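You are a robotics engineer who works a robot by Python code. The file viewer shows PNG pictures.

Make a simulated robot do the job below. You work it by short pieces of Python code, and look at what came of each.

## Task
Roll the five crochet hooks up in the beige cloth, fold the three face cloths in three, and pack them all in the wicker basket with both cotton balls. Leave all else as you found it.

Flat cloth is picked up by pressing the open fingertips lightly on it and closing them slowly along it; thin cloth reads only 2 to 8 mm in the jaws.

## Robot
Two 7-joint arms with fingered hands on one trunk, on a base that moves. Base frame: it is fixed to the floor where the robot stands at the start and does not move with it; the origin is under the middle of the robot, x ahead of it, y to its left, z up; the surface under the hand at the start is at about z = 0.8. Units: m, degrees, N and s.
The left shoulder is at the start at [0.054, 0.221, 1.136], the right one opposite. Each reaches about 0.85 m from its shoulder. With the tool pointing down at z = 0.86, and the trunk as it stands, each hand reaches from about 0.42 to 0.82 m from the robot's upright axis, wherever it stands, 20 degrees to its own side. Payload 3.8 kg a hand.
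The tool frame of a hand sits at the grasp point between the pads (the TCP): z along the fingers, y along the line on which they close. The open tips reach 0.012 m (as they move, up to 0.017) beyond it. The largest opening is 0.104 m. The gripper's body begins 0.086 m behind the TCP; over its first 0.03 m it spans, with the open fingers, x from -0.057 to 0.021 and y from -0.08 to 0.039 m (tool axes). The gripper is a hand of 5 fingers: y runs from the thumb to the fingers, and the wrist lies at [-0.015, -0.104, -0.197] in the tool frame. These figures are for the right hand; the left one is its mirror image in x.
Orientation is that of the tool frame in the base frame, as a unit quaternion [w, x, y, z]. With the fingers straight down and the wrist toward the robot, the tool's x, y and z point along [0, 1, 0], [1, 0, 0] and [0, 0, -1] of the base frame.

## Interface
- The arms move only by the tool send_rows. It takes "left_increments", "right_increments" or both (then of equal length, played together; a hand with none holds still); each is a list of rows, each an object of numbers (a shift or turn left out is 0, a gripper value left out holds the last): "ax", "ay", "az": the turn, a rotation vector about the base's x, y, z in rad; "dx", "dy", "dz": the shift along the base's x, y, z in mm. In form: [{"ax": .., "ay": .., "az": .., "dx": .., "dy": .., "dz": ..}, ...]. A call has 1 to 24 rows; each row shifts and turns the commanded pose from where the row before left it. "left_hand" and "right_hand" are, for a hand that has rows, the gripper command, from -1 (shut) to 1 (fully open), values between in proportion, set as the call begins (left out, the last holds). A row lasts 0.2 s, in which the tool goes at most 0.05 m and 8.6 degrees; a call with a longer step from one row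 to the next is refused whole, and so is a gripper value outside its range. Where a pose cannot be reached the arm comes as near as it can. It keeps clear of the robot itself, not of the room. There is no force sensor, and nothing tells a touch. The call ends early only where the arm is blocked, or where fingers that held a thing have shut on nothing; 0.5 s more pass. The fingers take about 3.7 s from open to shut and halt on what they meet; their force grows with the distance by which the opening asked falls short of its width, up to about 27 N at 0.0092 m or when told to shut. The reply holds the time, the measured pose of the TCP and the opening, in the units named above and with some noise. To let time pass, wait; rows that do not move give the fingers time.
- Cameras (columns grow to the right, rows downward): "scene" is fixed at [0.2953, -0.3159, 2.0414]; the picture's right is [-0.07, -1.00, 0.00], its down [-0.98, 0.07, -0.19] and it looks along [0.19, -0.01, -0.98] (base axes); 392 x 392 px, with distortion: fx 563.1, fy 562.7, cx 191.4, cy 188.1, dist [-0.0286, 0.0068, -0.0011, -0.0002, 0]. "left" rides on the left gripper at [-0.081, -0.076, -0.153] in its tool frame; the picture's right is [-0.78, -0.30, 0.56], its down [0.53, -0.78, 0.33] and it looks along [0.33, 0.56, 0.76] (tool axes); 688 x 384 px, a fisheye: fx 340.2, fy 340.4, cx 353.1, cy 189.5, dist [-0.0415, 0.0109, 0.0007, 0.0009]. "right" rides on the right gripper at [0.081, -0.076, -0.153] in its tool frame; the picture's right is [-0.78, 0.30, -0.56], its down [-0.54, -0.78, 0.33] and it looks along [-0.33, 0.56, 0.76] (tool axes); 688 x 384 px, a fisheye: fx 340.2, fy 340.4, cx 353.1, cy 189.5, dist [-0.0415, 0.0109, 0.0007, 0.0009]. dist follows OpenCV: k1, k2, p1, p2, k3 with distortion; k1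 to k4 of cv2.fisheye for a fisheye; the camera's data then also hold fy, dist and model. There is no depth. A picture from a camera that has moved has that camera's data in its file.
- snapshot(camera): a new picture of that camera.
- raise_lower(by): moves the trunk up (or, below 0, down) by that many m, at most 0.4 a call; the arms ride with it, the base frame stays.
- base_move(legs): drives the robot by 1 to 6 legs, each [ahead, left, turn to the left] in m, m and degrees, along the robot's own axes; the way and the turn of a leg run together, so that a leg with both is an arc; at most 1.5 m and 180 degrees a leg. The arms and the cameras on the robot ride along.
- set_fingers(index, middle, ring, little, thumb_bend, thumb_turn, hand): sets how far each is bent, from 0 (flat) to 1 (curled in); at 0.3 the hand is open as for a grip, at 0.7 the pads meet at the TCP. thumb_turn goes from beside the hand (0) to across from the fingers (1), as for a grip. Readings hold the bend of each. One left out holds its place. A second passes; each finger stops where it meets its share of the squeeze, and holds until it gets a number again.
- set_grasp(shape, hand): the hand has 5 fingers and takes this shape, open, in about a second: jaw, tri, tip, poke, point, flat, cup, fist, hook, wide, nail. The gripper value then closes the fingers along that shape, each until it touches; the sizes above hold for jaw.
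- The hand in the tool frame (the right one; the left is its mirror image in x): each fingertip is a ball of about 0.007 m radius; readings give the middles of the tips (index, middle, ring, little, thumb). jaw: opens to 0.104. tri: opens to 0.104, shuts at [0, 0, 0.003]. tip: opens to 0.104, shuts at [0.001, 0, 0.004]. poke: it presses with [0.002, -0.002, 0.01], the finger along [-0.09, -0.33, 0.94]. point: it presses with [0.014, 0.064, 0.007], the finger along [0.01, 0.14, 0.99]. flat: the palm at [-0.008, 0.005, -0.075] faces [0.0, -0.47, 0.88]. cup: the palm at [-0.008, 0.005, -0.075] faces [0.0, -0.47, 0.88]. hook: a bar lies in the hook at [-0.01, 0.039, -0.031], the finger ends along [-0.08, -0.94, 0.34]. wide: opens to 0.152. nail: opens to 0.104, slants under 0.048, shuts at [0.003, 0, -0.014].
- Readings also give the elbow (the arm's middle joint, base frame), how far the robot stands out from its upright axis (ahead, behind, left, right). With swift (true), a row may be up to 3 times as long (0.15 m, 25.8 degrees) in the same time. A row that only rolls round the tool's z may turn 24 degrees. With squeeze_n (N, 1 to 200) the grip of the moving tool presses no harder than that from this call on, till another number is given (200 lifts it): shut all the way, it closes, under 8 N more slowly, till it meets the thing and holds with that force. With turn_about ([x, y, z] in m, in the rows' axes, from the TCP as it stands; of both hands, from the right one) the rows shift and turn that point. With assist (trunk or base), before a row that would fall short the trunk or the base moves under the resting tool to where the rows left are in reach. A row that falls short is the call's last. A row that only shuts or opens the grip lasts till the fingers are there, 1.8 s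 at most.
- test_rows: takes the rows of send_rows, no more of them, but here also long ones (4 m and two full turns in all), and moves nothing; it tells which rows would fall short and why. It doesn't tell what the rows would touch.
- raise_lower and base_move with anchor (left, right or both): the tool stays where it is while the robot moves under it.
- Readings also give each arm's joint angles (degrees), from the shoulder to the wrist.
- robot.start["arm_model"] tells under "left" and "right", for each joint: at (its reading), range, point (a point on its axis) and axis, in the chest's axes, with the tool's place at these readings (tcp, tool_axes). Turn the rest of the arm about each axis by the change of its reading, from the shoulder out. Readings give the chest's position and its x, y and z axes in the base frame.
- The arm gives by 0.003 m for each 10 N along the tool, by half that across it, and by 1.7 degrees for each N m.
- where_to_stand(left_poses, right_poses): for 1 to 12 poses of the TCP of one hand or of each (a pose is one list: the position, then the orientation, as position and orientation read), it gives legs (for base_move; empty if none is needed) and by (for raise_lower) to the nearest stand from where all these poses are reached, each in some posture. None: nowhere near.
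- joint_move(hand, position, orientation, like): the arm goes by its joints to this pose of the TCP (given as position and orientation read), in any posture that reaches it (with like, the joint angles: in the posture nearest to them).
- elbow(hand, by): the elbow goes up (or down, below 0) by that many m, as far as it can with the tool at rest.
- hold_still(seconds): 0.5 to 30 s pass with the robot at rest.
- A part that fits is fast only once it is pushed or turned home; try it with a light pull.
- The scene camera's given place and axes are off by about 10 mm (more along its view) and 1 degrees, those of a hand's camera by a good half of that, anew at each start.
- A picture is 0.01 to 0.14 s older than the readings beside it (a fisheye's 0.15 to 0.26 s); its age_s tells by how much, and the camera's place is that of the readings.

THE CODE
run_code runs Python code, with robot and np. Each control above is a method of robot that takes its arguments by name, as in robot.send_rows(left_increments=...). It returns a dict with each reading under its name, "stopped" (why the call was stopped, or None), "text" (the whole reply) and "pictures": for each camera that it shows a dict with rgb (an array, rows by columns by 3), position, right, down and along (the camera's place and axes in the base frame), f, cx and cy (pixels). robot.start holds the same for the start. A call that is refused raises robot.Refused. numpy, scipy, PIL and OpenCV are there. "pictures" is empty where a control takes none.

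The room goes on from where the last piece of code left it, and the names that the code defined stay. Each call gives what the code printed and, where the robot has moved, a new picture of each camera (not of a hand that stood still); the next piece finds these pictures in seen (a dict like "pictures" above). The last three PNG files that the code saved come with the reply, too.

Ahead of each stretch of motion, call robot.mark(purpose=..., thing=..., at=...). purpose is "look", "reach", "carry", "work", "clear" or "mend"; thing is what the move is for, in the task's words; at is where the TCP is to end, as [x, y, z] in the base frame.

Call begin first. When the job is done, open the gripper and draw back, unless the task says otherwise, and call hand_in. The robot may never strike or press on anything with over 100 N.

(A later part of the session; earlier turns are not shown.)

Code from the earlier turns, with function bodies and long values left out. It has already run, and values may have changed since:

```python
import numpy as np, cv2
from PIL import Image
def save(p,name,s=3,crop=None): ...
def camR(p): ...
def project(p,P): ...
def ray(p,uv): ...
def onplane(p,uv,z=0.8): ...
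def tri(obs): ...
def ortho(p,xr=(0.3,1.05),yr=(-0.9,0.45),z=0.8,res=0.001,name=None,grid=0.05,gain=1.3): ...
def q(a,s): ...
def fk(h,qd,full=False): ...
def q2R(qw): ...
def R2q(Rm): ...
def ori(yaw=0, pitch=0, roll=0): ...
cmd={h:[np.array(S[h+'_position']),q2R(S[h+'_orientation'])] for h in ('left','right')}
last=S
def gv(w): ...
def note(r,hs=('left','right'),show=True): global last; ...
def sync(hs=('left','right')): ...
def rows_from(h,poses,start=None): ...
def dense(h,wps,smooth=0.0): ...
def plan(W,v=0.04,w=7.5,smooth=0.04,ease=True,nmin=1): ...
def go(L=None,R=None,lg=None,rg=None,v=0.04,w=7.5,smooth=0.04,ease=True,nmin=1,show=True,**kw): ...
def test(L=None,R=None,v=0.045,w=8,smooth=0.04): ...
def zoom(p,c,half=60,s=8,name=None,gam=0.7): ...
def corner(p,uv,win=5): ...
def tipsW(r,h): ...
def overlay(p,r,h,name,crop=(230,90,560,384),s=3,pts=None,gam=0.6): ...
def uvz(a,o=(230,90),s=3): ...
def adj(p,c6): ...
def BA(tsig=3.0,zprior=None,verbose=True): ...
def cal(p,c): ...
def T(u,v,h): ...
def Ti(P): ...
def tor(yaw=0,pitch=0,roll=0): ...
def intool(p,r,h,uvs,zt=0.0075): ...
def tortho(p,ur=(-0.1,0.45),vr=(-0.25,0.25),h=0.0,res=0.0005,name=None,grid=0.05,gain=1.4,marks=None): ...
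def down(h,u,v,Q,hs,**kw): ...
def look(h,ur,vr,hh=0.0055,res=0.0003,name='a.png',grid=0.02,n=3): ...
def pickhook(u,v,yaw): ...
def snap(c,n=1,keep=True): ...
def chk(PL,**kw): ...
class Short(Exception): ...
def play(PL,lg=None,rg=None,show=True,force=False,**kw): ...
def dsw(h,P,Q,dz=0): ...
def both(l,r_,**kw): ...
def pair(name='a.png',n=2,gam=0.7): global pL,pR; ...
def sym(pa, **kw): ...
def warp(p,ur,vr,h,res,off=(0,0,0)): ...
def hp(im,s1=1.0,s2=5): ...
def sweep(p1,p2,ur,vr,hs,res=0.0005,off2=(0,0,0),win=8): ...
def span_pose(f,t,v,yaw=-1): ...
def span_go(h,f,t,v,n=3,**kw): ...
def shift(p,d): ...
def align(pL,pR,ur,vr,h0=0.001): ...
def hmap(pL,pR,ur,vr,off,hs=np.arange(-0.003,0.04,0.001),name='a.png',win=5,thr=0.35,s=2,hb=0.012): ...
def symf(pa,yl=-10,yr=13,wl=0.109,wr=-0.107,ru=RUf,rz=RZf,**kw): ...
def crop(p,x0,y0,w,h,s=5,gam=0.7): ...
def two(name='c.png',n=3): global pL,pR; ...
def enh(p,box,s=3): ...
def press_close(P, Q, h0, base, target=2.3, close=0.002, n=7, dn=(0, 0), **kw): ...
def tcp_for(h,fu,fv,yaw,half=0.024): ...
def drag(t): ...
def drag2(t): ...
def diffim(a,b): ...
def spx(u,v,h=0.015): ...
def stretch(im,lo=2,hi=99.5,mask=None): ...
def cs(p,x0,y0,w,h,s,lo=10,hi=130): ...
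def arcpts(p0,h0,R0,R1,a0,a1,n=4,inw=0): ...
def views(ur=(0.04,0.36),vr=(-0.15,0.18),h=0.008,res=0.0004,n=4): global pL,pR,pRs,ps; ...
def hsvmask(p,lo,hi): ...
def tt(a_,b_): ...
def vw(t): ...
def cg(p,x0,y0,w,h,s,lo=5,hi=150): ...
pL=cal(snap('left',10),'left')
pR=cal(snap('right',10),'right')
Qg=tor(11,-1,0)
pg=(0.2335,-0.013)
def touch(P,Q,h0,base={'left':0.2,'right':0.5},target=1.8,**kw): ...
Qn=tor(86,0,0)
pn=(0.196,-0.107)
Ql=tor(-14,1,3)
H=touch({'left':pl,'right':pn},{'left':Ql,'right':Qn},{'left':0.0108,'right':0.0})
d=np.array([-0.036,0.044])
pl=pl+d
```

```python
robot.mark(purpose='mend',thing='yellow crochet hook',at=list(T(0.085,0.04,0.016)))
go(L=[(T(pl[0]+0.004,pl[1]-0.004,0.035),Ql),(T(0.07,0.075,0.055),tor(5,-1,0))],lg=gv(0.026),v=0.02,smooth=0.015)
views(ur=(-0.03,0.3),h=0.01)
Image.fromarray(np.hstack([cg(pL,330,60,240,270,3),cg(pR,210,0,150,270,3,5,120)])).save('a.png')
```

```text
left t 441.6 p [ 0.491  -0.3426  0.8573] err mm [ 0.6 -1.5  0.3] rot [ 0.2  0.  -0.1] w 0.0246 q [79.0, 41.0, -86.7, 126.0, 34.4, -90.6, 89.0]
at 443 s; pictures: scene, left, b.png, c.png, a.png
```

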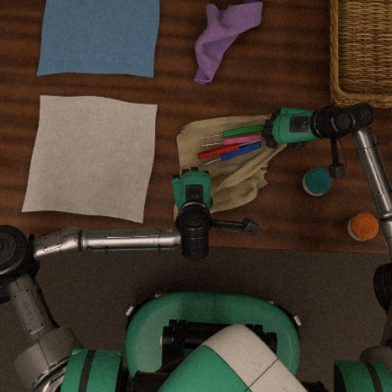

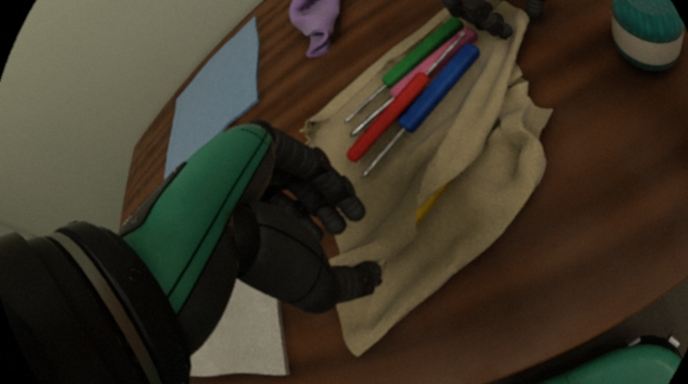

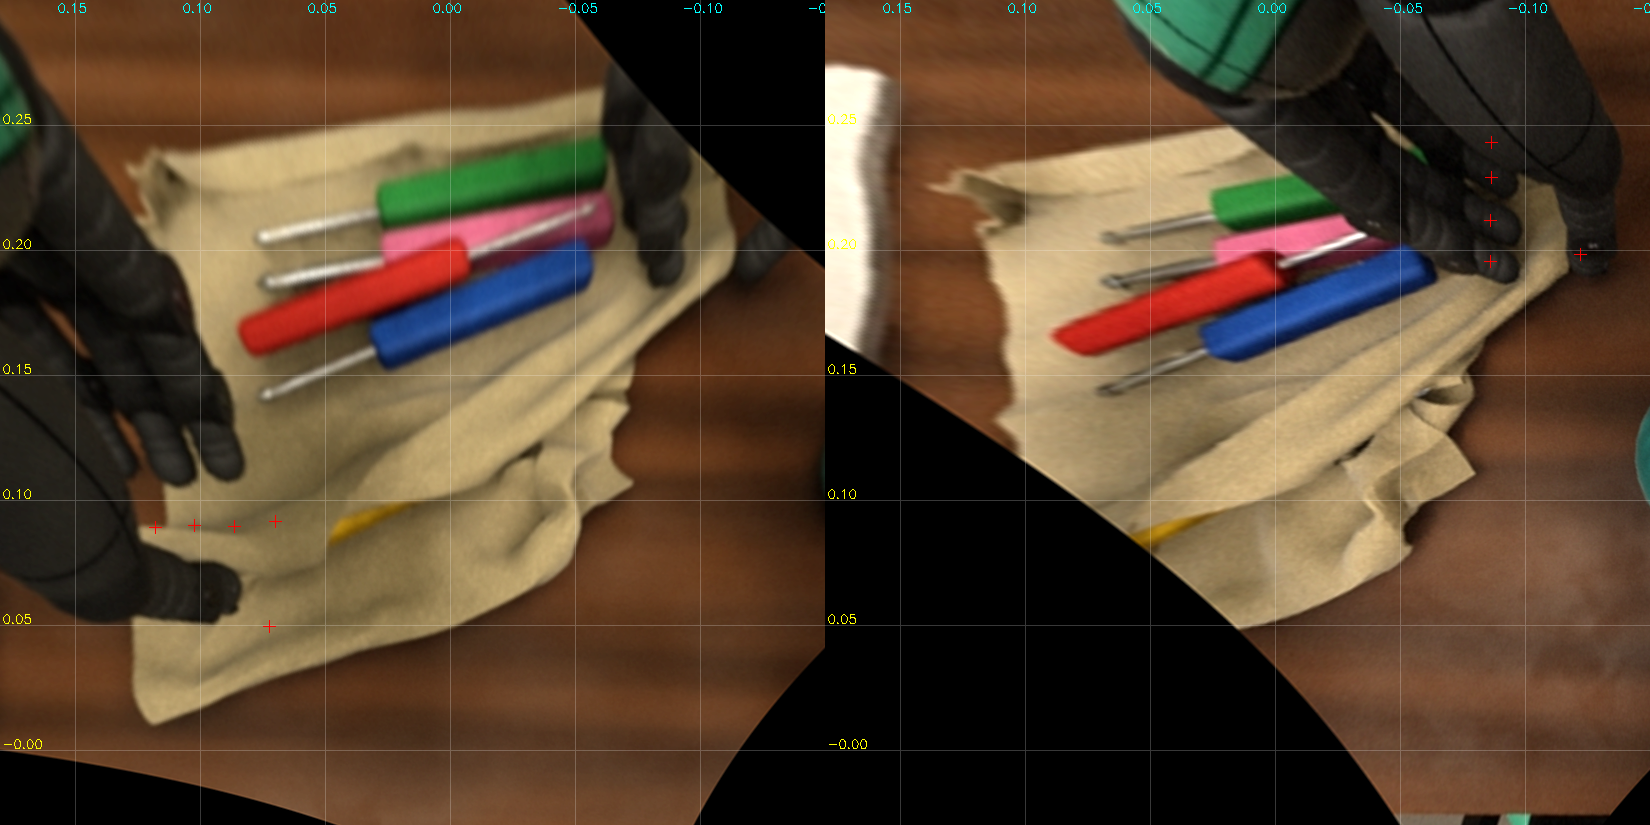

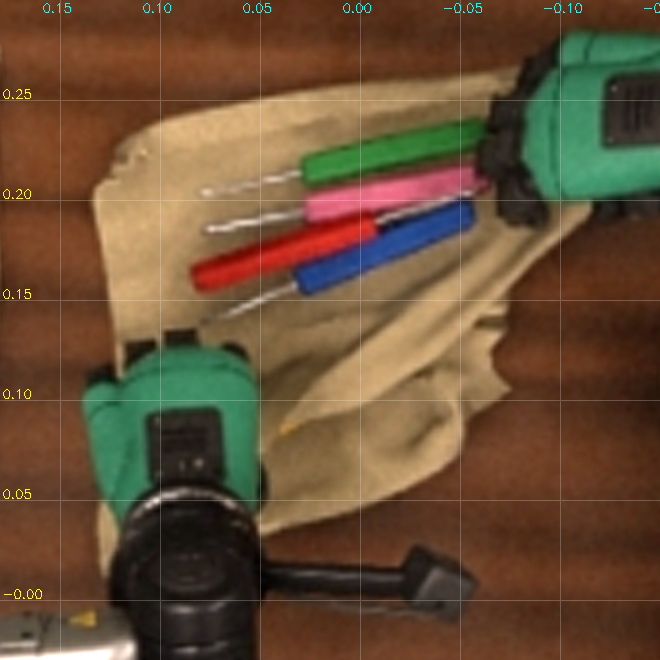

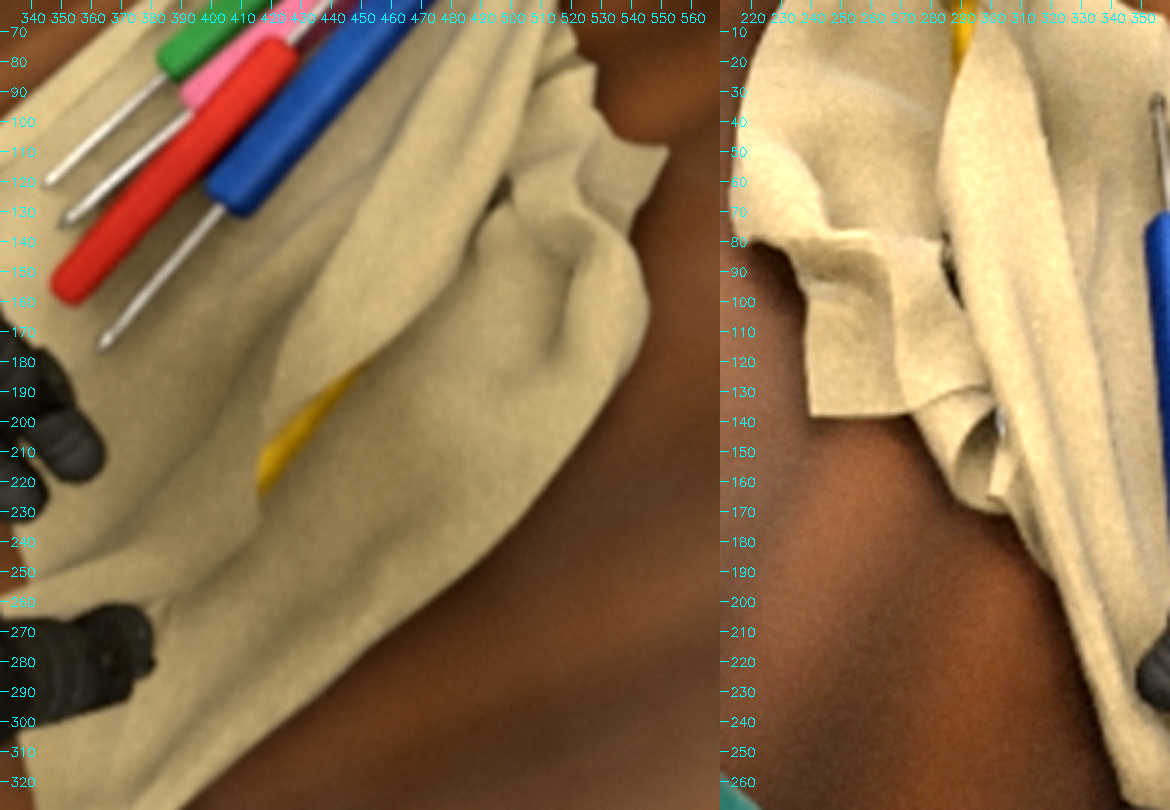

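```python
Ql=tor(-40,1,3); pl=tcp_for('left',0.186,0.106,-40,half=0.013); Qn=tor(41,2,-2); pn=tcp_for('right',0.070-0.005,-0.003-0.003,41,half=0.017)
robot.mark(purpose='mend',thing='beige cloth',at=list(T(*pn,0.004)))
go(L=[(T(0.13,0.115,0.06),tor(-25,1,3)),(T(*pl,0.04),Ql),(T(*pl,0.015),Ql)],R=[(T(0.185,-0.105,0.045),tor(80,0,0)),(T(0.07,-0.03,0.045),Qn),(T(*pn,0.009),Qn)],lg=gv(0.012),v=0.03,smooth=0.02)
H=touch({'left':pl,'right':pn},{'left':Ql,'right':Qn},{'left':0.0102,'right':0.0035})
d=np.array([-0.04,-0.032])
play({'right':[(T(*(pn+d*t),H['right']),Qn) for t in np.linspace(0,1,8)[1:]],'left':[(T(*pl,H['left']),Ql)]*7})
pn=pn+d
views(ur=(-0.03,0.3),h=0.006)
```

```text
left t 446.3 p [ 0.5997 -0.3192  0.8171] err mm [ 0.8 -1.3  0.1] rot [0.3 0.  0.3] w 0.0122 q [81.4, 46.7, -88.2, 100.2, 61.3, -48.1, 20.4]
right t 446.3 p [ 0.4578 -0.427   0.8115] err mm [-1.2  0.9  0.5] rot [-0.1  0.2  0. ] w 0.0192 q [37.4, 34.0, -49.9, 122.2, 32.7, -77.3, 19.5]
press {'left': 2.8, 'right': 1.8} {'left': 0.0102, 'right': 0.0035}
right t 448.9 p [ 0.4146 -0.4533  0.8088] err mm [-0.5  1.   3.3] rot [ 0.3 -0.3 -0. ] w 0.0194 q [30.4, 43.2, -47.2, 131.8, 32.7, -74.5, 21.3]
left t 448.9 p [ 0.5995 -0.3199  0.8154] err mm [ 0.6 -2.   2.2] rot [-0.  -0.1  0.3] w 0.0122 q [81.0, 46.6, -88.1, 100.0, 61.0, -47.7, 20.5]
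at 451 s; pictures: scene, right, left, a.png, b.png, c.png
```

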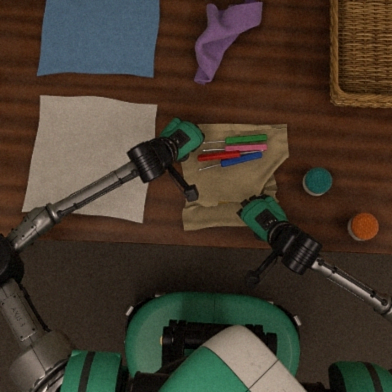

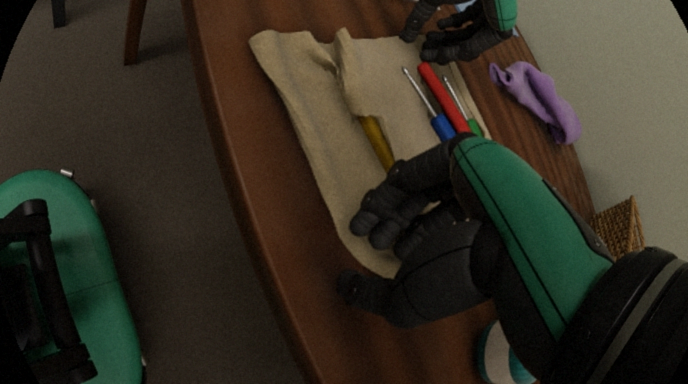

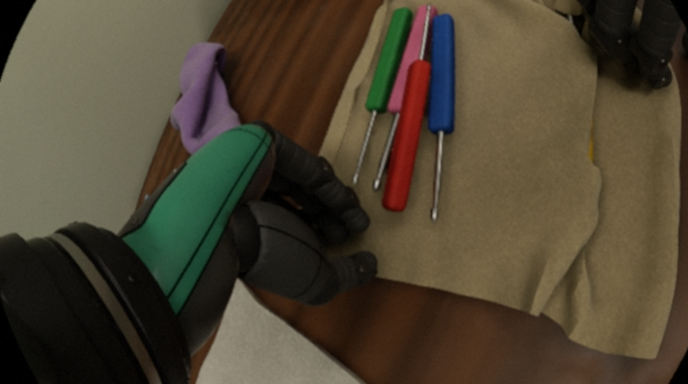

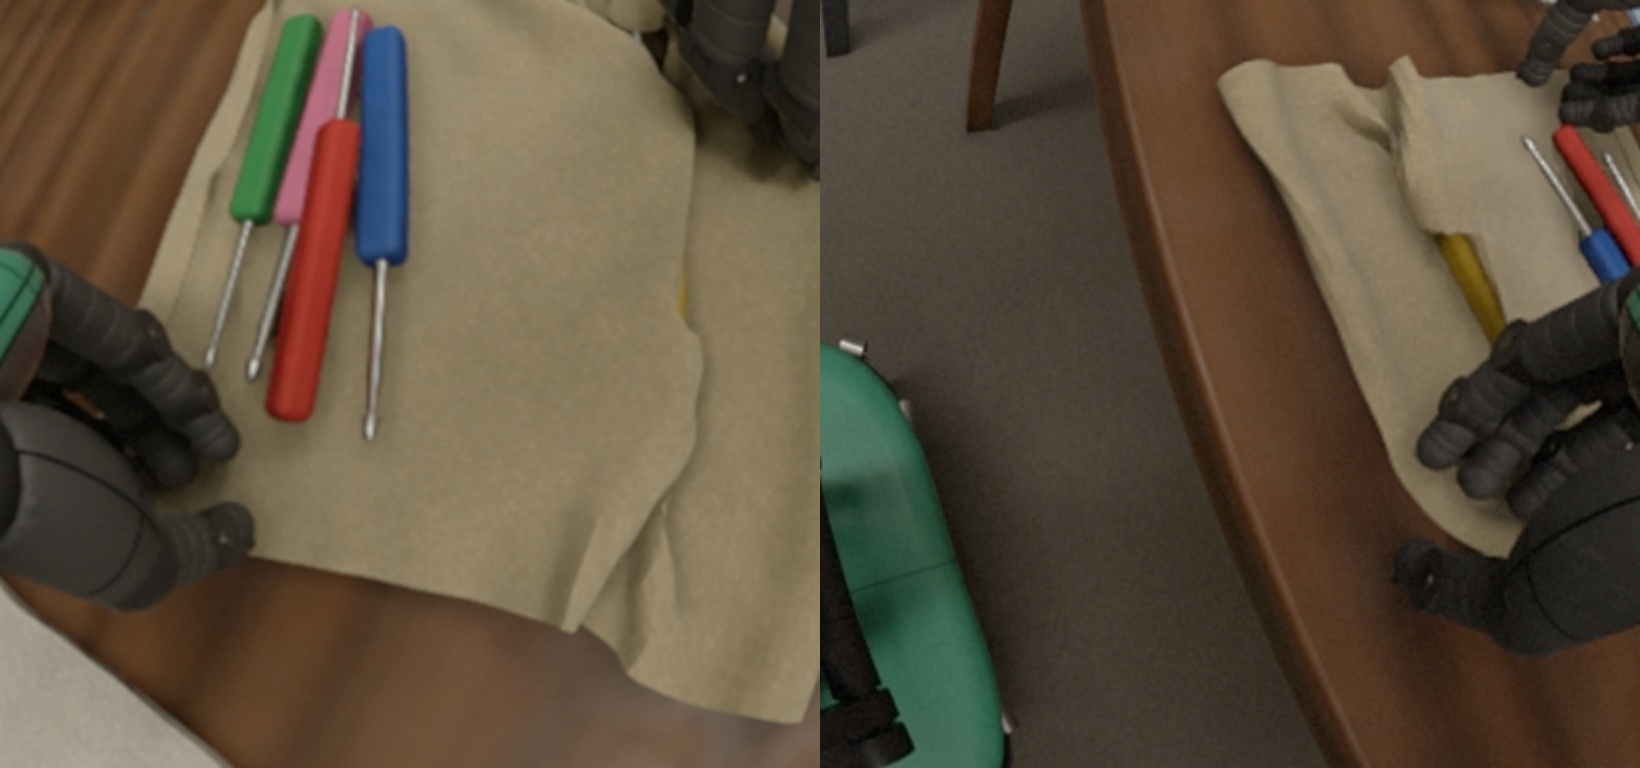

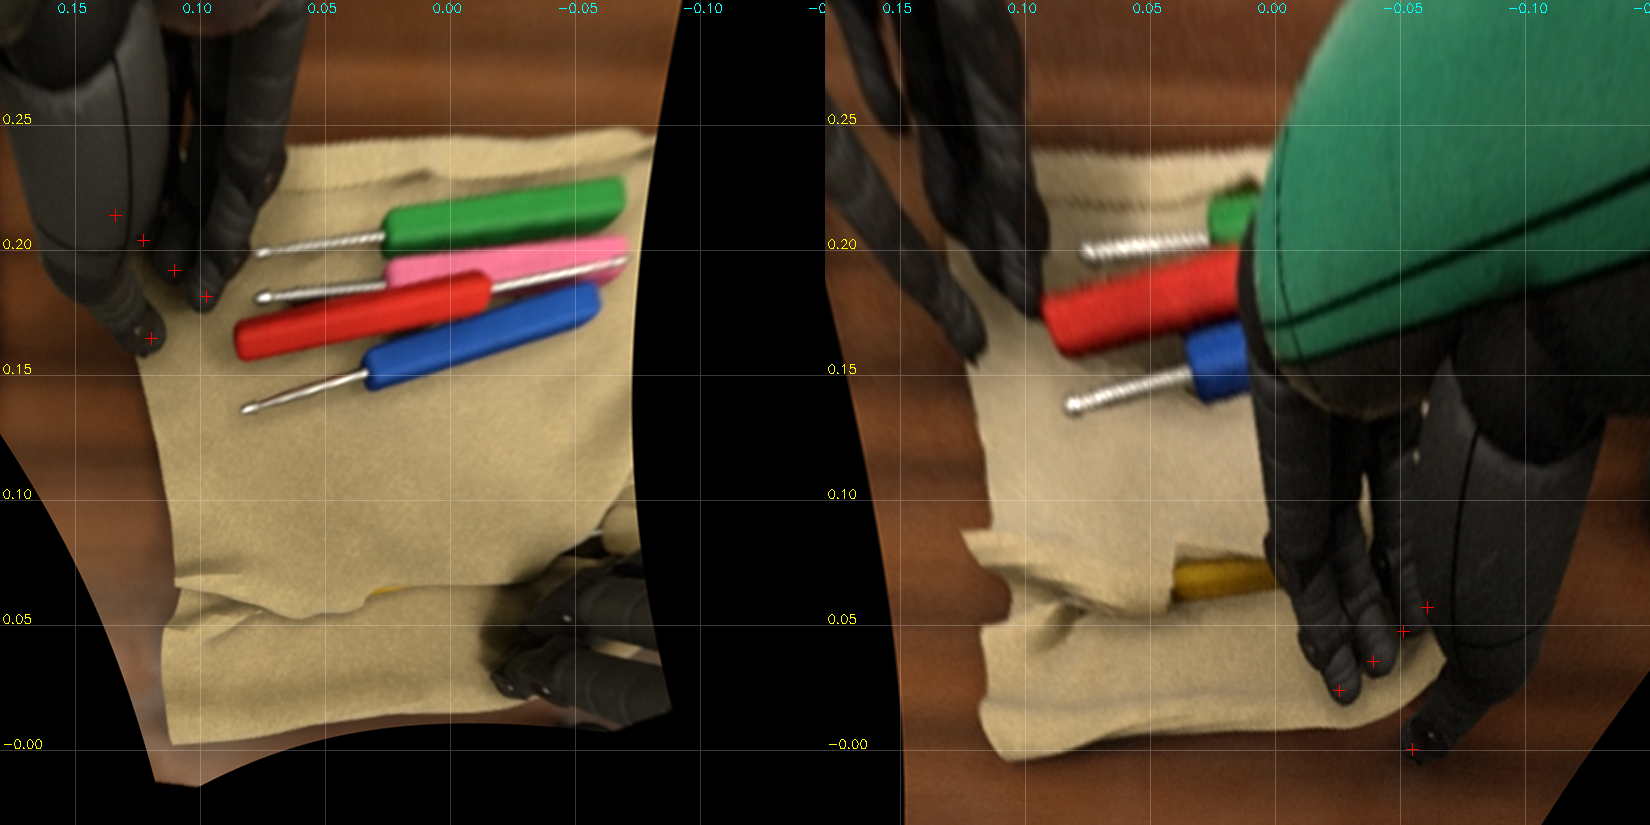

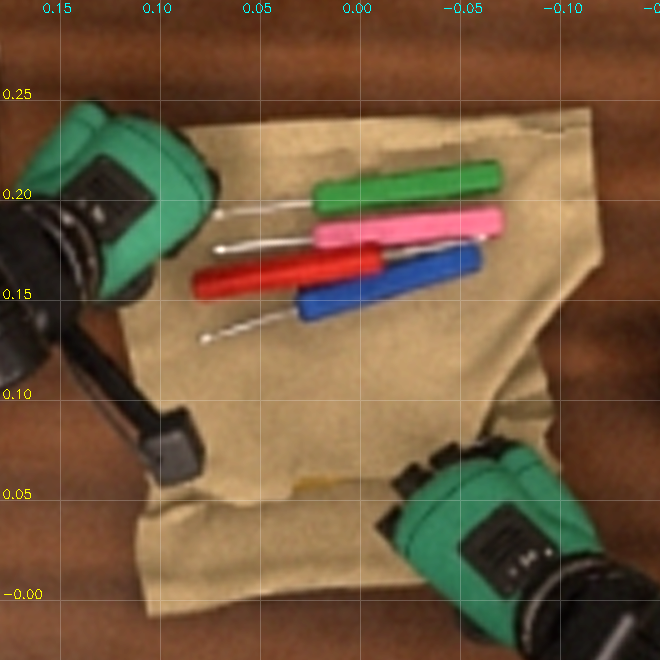

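```python
robot.mark(purpose='mend',thing='beige cloth',at=list(T(0.04,-0.09,0.045)))
Qn2=tor(35,0,0)
go(R=[(T(pn[0]+0.003,pn[1]+0.002,0.03),Qn),(T(0.045,-0.125,0.075),Qn2)],v=0.025,smooth=0.015)
views(ur=(-0.03,0.27),h=0.008)
Image.fromarray(np.hstack([cg(pR,180,40,260,240,4,5,130)])).save('a.png')
```

```text
right t 453.0 p [ 0.4374 -0.5359  0.8775] err mm [-1.4  0.   0.5] rot [-0.1  0.3  0. ] w 0.02 q [30.9, 55.0, -30.4, 133.8, 51.2, -74.4, 19.7]
at 454 s; pictures: scene, right, b.png, c.png, a.png
```

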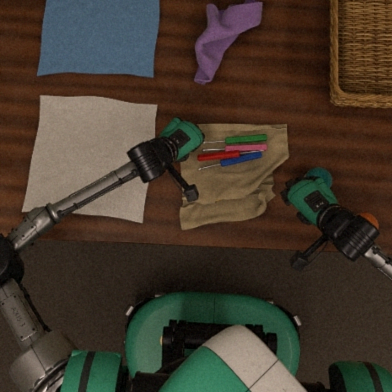

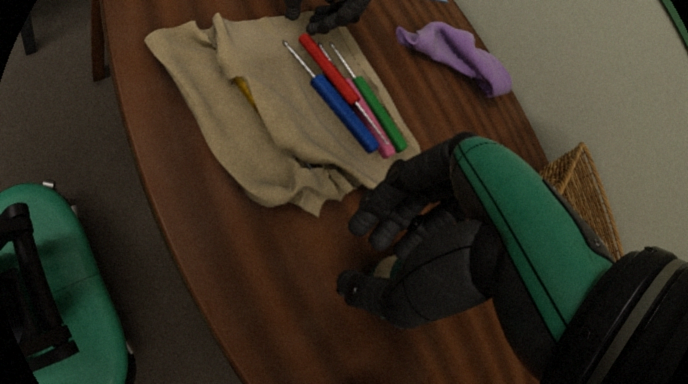

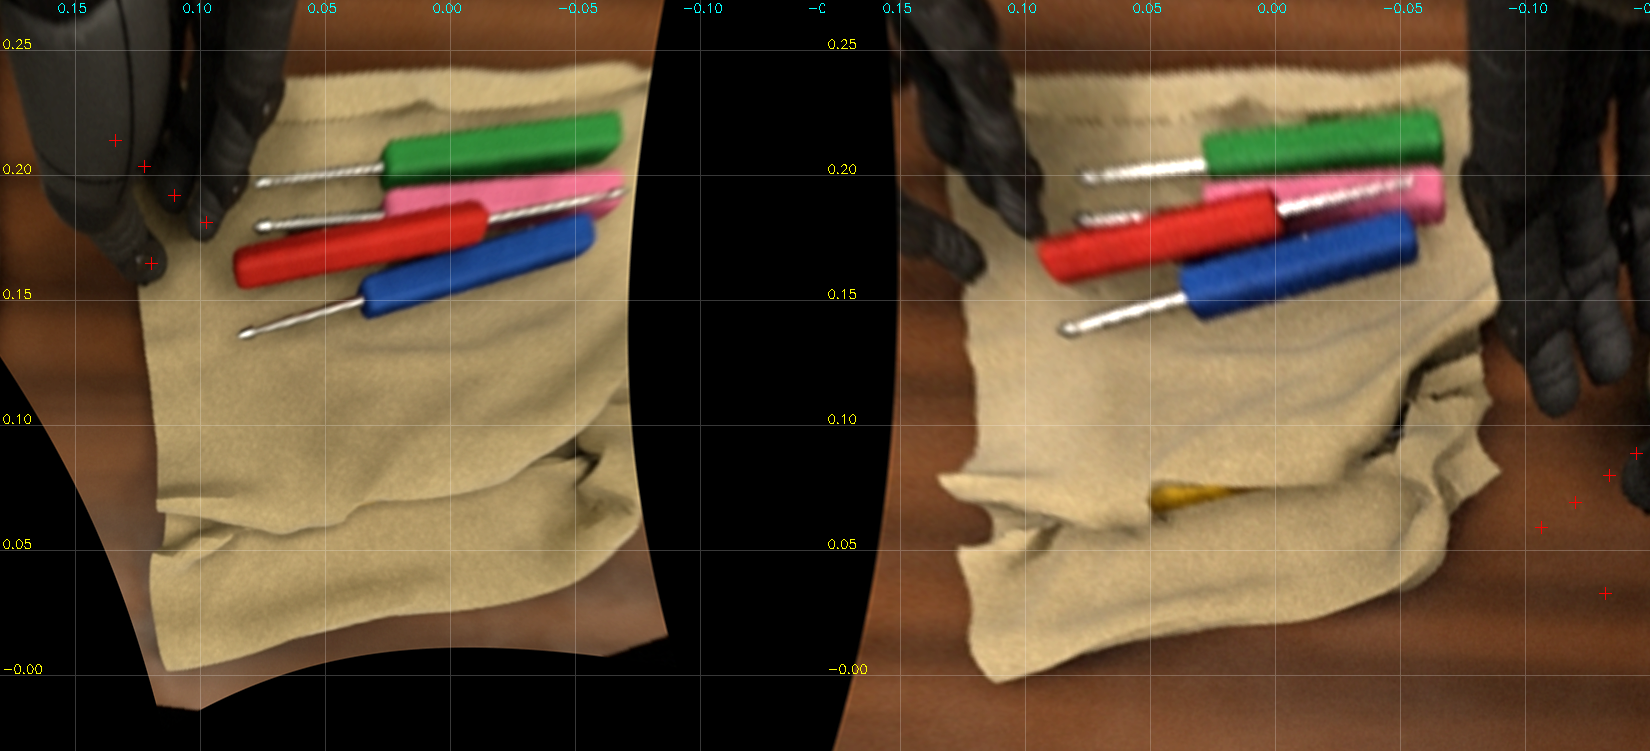

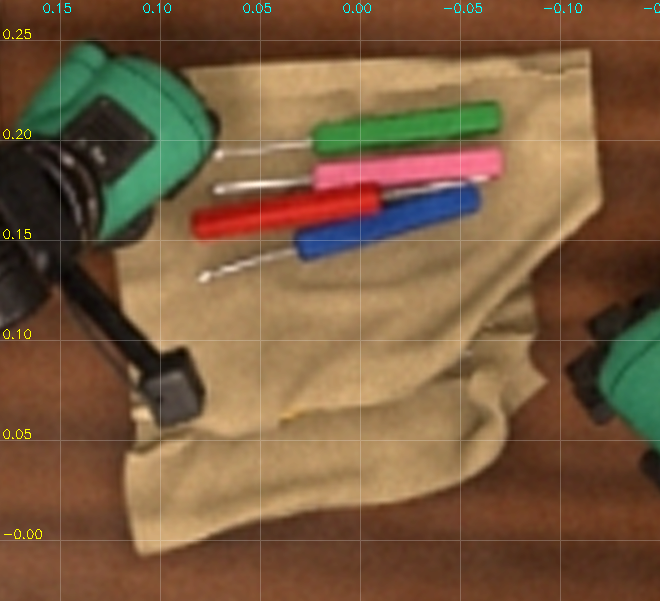

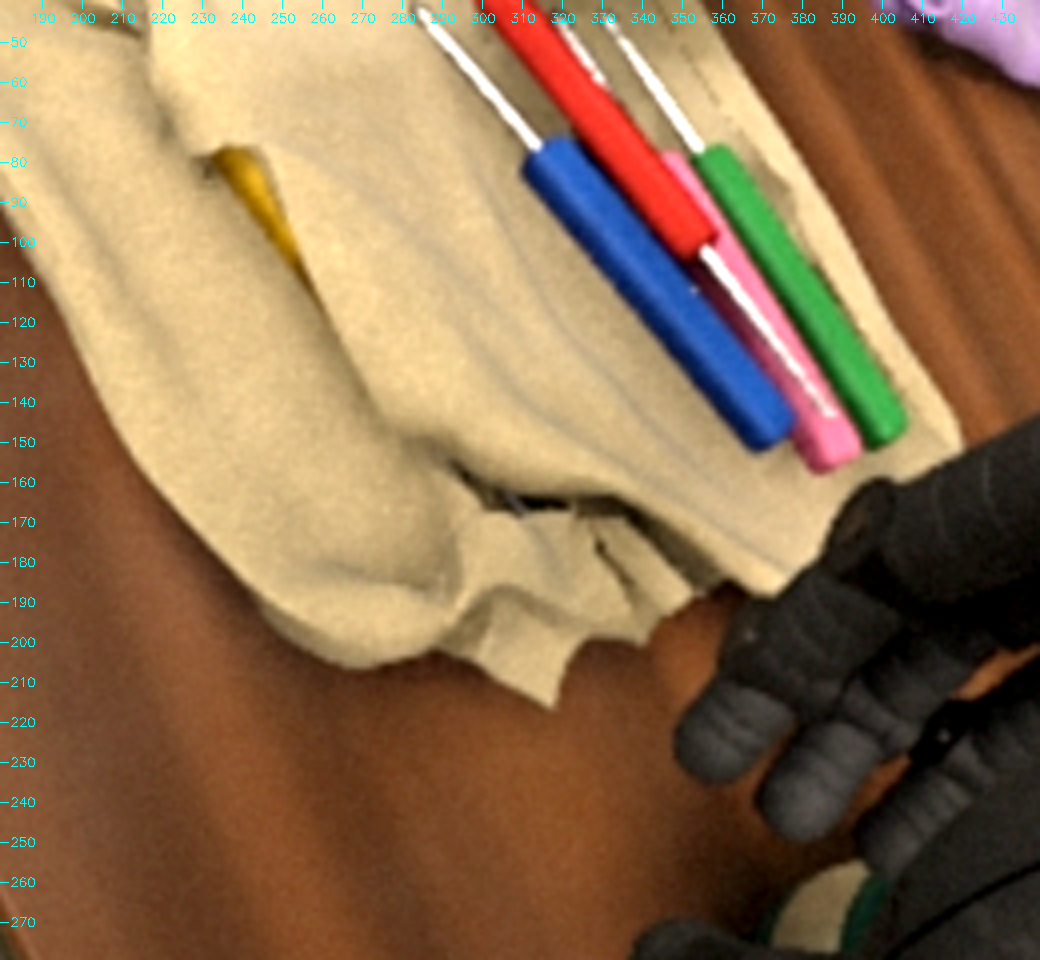

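```python
Qn=tor(20,2,-2); pn=tcp_for('right',0.072-0.005,-0.074-0.003,20,half=0.017)
go(R=[(T(*pn,0.04),Qn),(T(*pn,0.009),Qn)],v=0.025,smooth=0.02,show=False)
H2=touch({'right':pn},{'right':Qn},{'right':0.0035},target=2.2)
d=np.array([-0.045,-0.05])
play({'right':[(T(*(pn+d*t),H2['right']),Qn) for t in np.linspace(0,1,9)[1:]]})
pn=pn+d
views(ur=(-0.03,0.27),h=0.008)
```

```text
press {'right': 2.3} {'right': 0.0035}
right t 462.4 p [ 0.399  -0.5336  0.8096] err mm [0.4 2.4 4. ] rot [ 0.3 -0.6  0.2] w 0.0192 q [21.1, 56.9, -39.1, 139.1, 27.2, -73.8, 41.0]
at 464 s; pictures: scene, right, a.png, b.png, c.png
```

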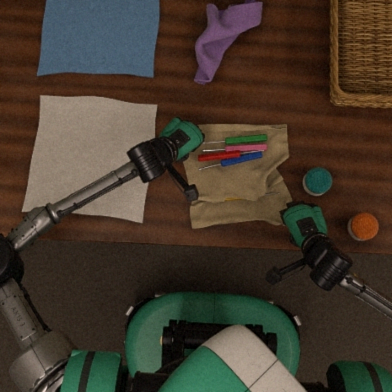

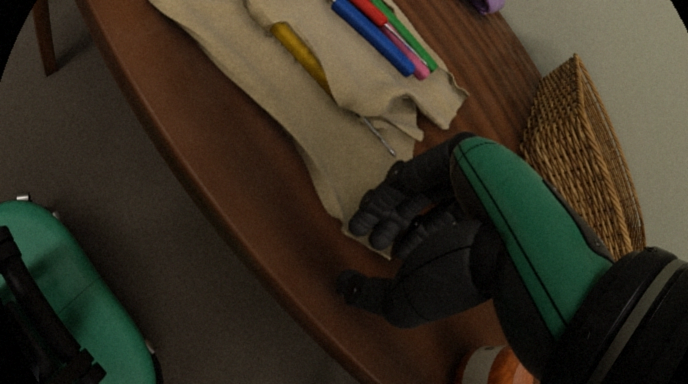

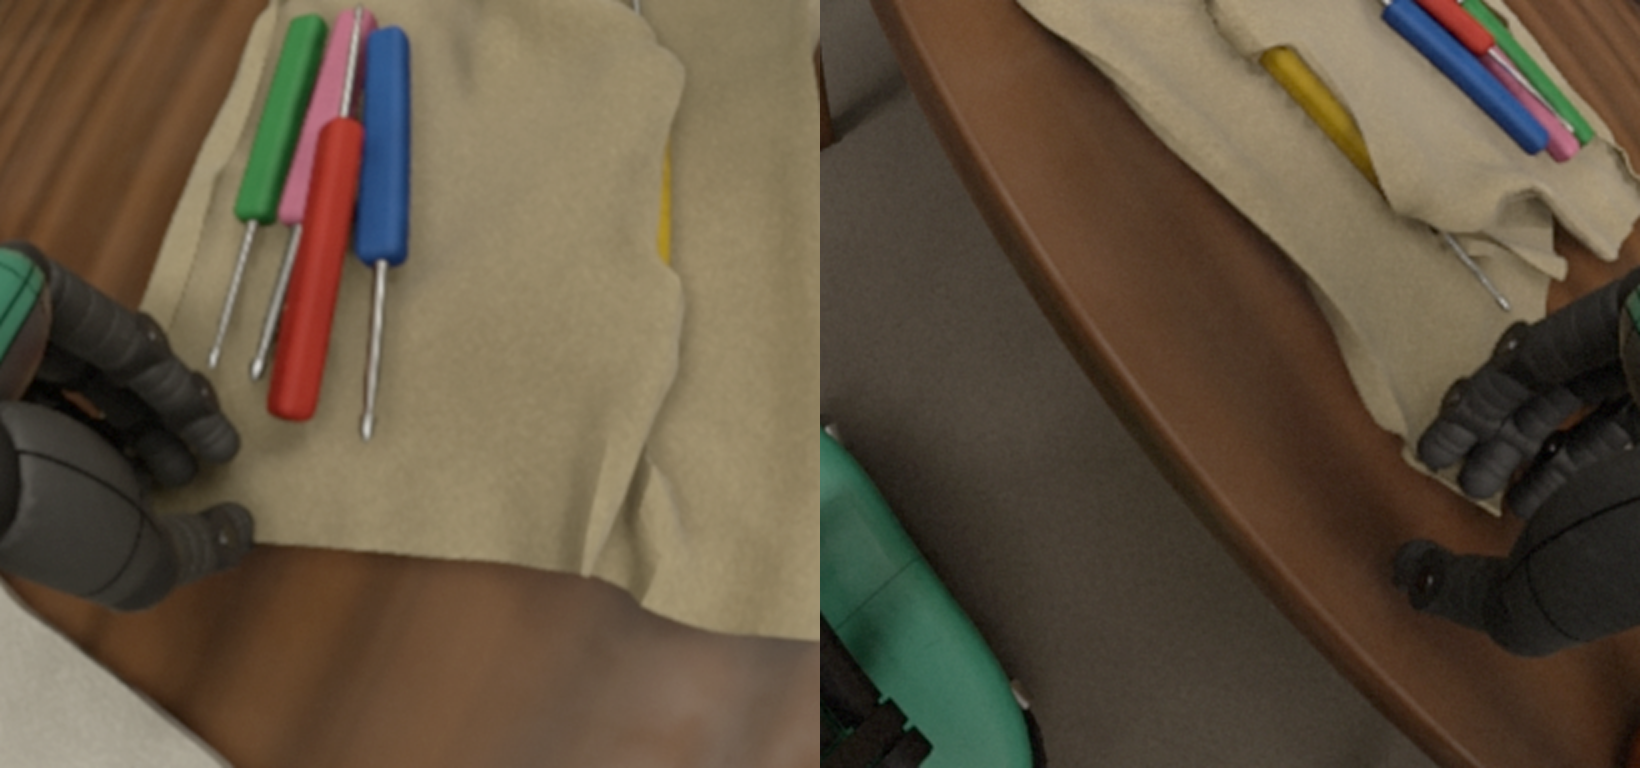

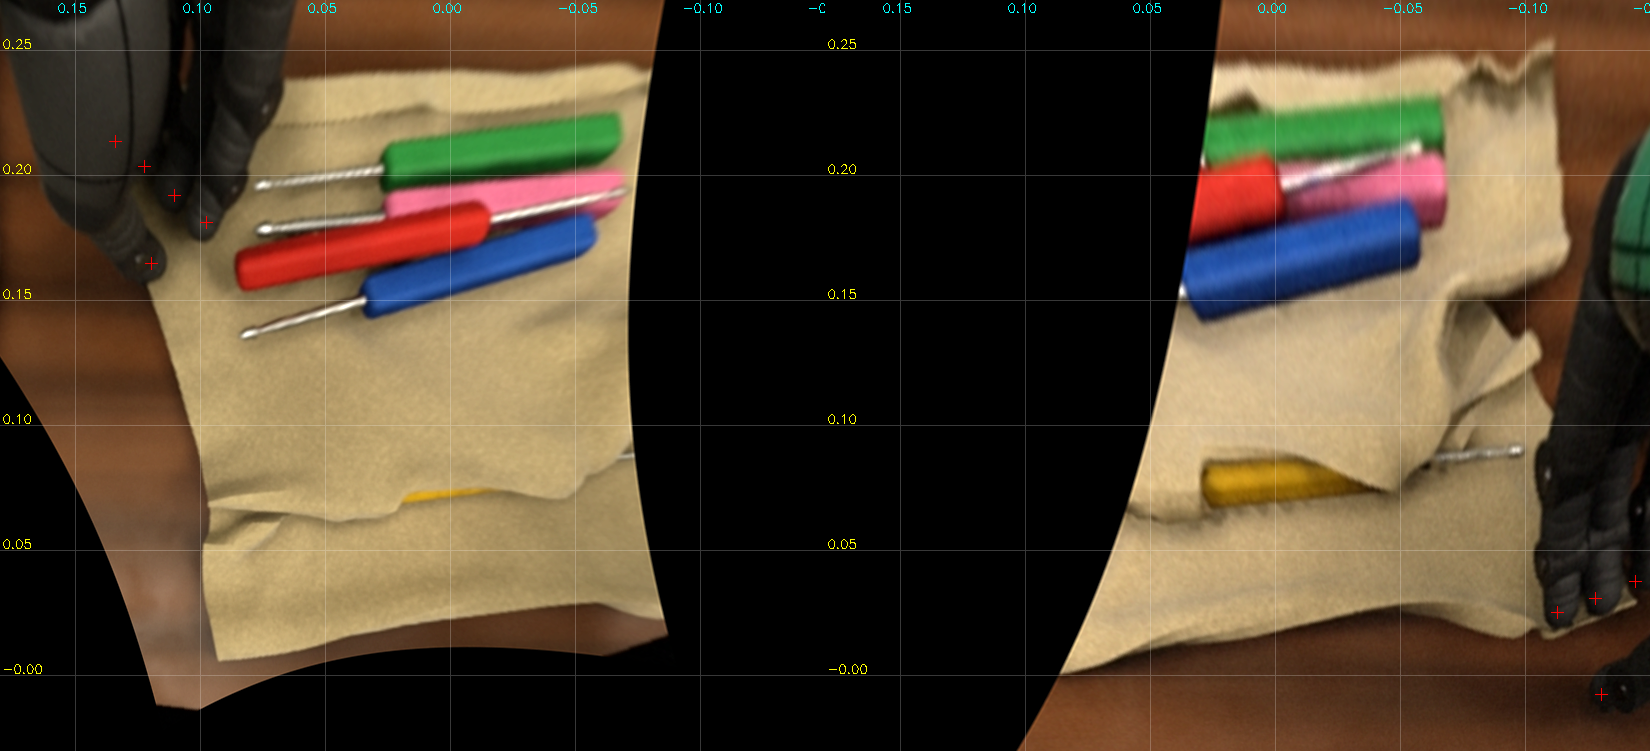

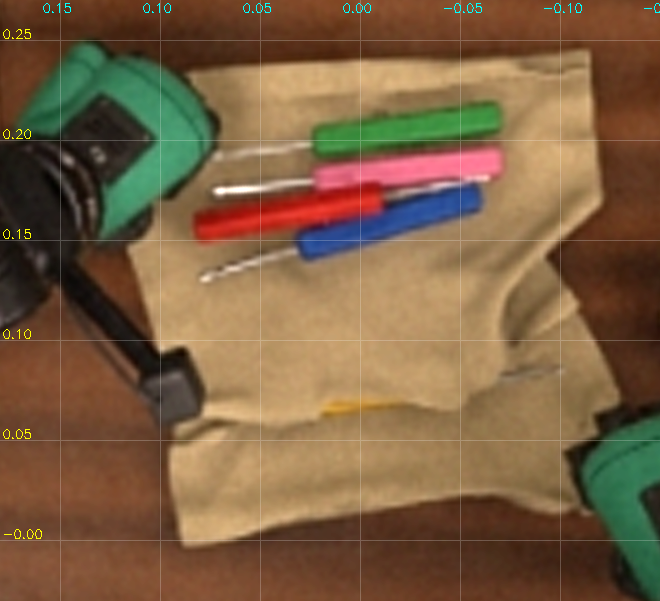

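```python
Ql=tor(-45,1,2); pl=tcp_for('left',0.061,0.071,-45,half=0.013); Qs=tor(8,-1,-8); pshaft=(0.081,-0.085)
robot.mark(purpose='mend',thing='yellow crochet hook',at=list(T(*pshaft,0.008)))
go(L=[(T(0.175,0.115,0.04),tor(-40,1,3)),(T(0.08,0.09,0.05),Ql),(T(*pl,0.03),Ql)],R=[(T(pn[0]+0.004,pn[1]+0.004,0.028),Qn),(T(0.06,-0.09,0.045),Qs),(T(*pshaft,0.032),Qs)],v=0.025,smooth=0.015)
views(ur=(-0.03,0.27),h=0.009)
```

```text
left t 465.9 p [ 0.4712 -0.3363  0.8319] err mm [ 0.1 -1.3 -0.1] rot [0.3 0.1 0.2] w 0.0111 q [78.7, 54.8, -89.0, 126.0, 50.5, -54.5, 34.5]
right t 465.9 p [ 0.4788 -0.5003  0.834 ] err mm [-1.1  0.8 -0. ] rot [-0.1  0.4 -0.1] w 0.0189 q [37.8, 34.5, -48.8, 125.3, 13.6, -93.5, 45.2]
at 466 s; pictures: scene, right, left, a.png, b.png, c.png
```

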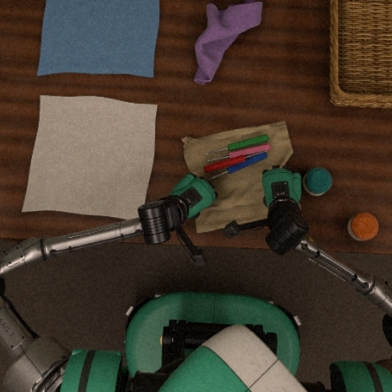

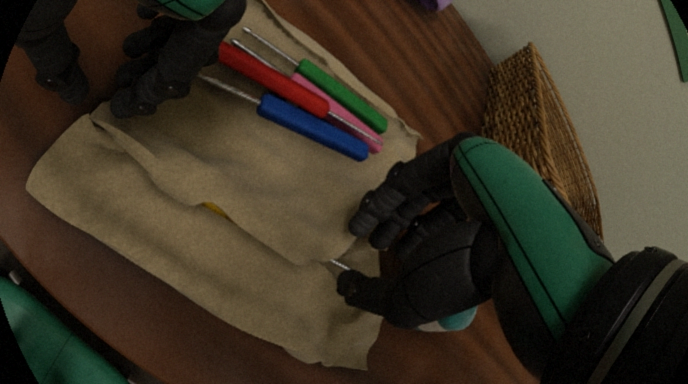

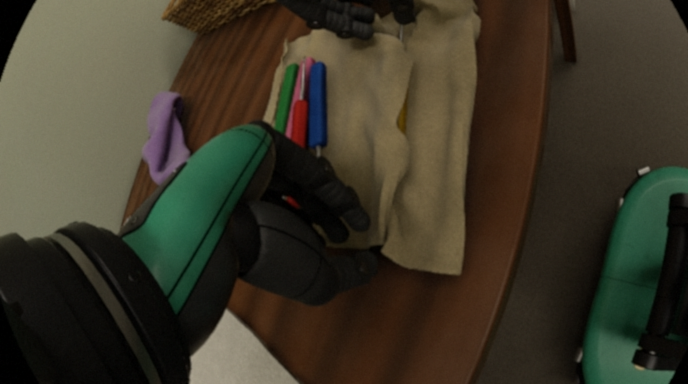

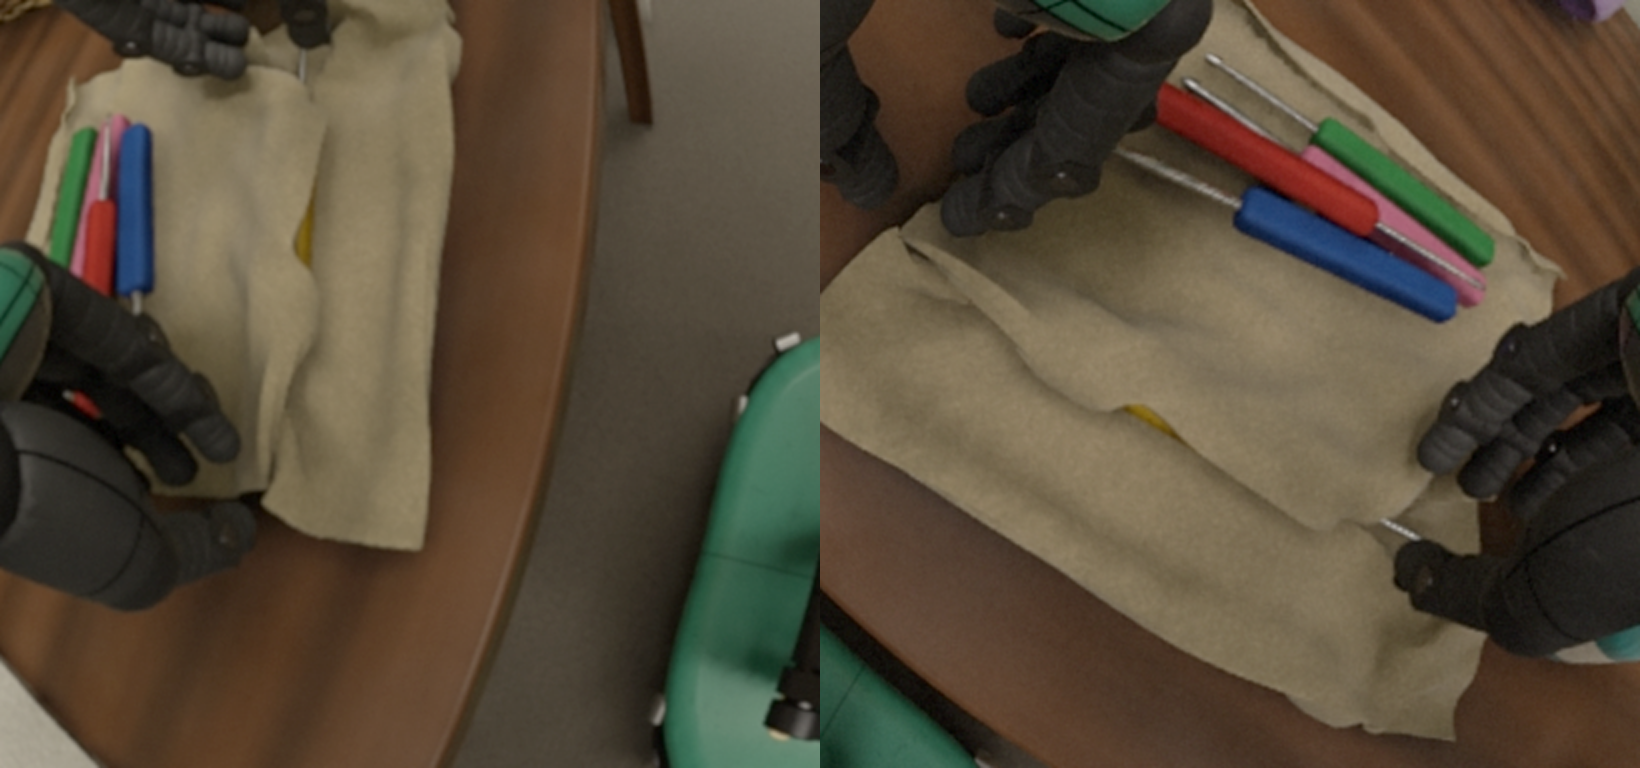

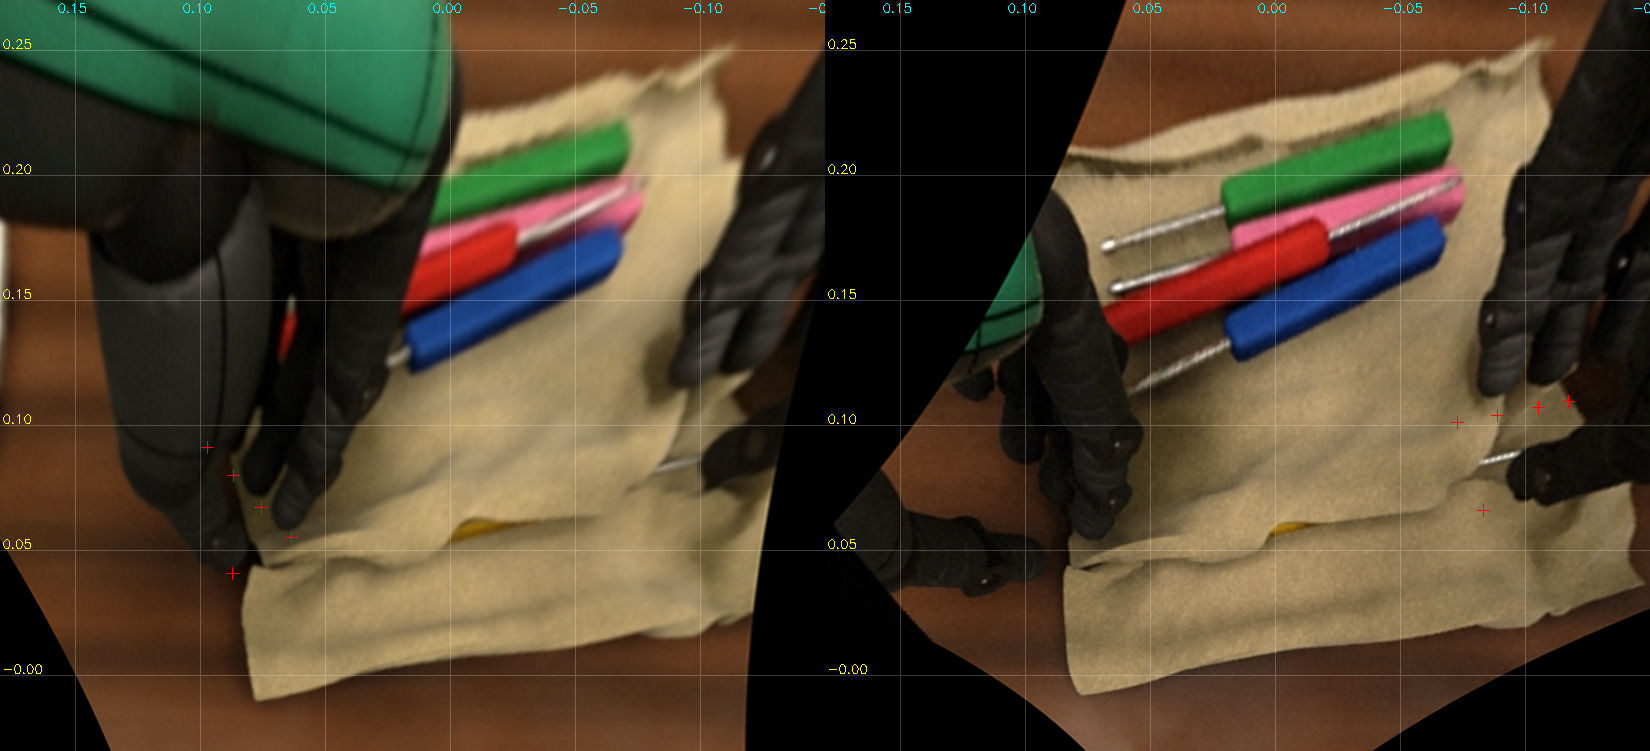

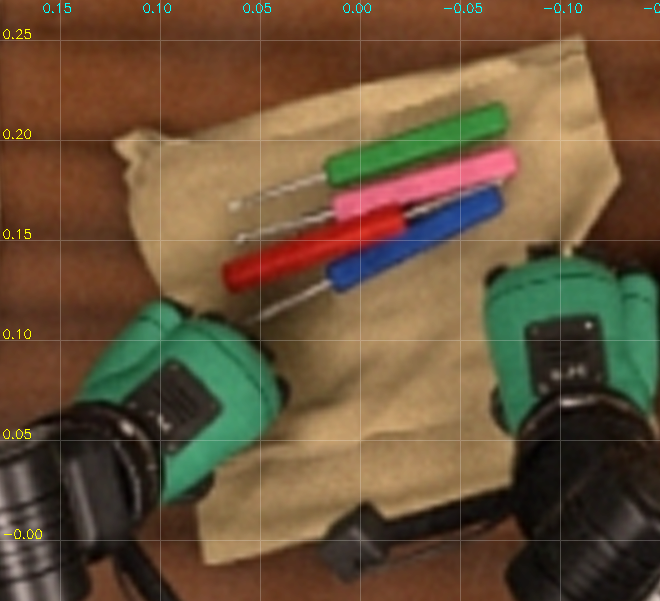

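```python
pl=tcp_for('left',0.050,0.047,-45,half=0.013)
go(L=[(T(*pl,0.028),Ql),(T(*pl,0.016),Ql)],R=[(T(pshaft[0],-0.075,0.04),Qs)]*2,v=0.018,smooth=0.01,show=False)
H=touch({'left':pl},{'left':Ql},{'left':0.0115},target=2.0)
d=np.array([0.004,0.045])
play({'left':[(T(*(pl+d*t),H['left']),Ql) for t in np.linspace(0,1,6)[1:]]})
pl=pl+d
views(ur=(-0.03,0.27),h=0.009)
```

```text
press {'left': 2.0} {'left': 0.0115}
left t 468.9 p [ 0.4669 -0.3165  0.8171] err mm [-0.1 -3.3  3.6] rot [-0.1 -0.1  0.1] w 0.01 q [77.4, 58.9, -90.6, 127.2, 49.0, -50.8, 33.0]
at 470 s; pictures: scene, right, left, a.png, b.png, c.png
```

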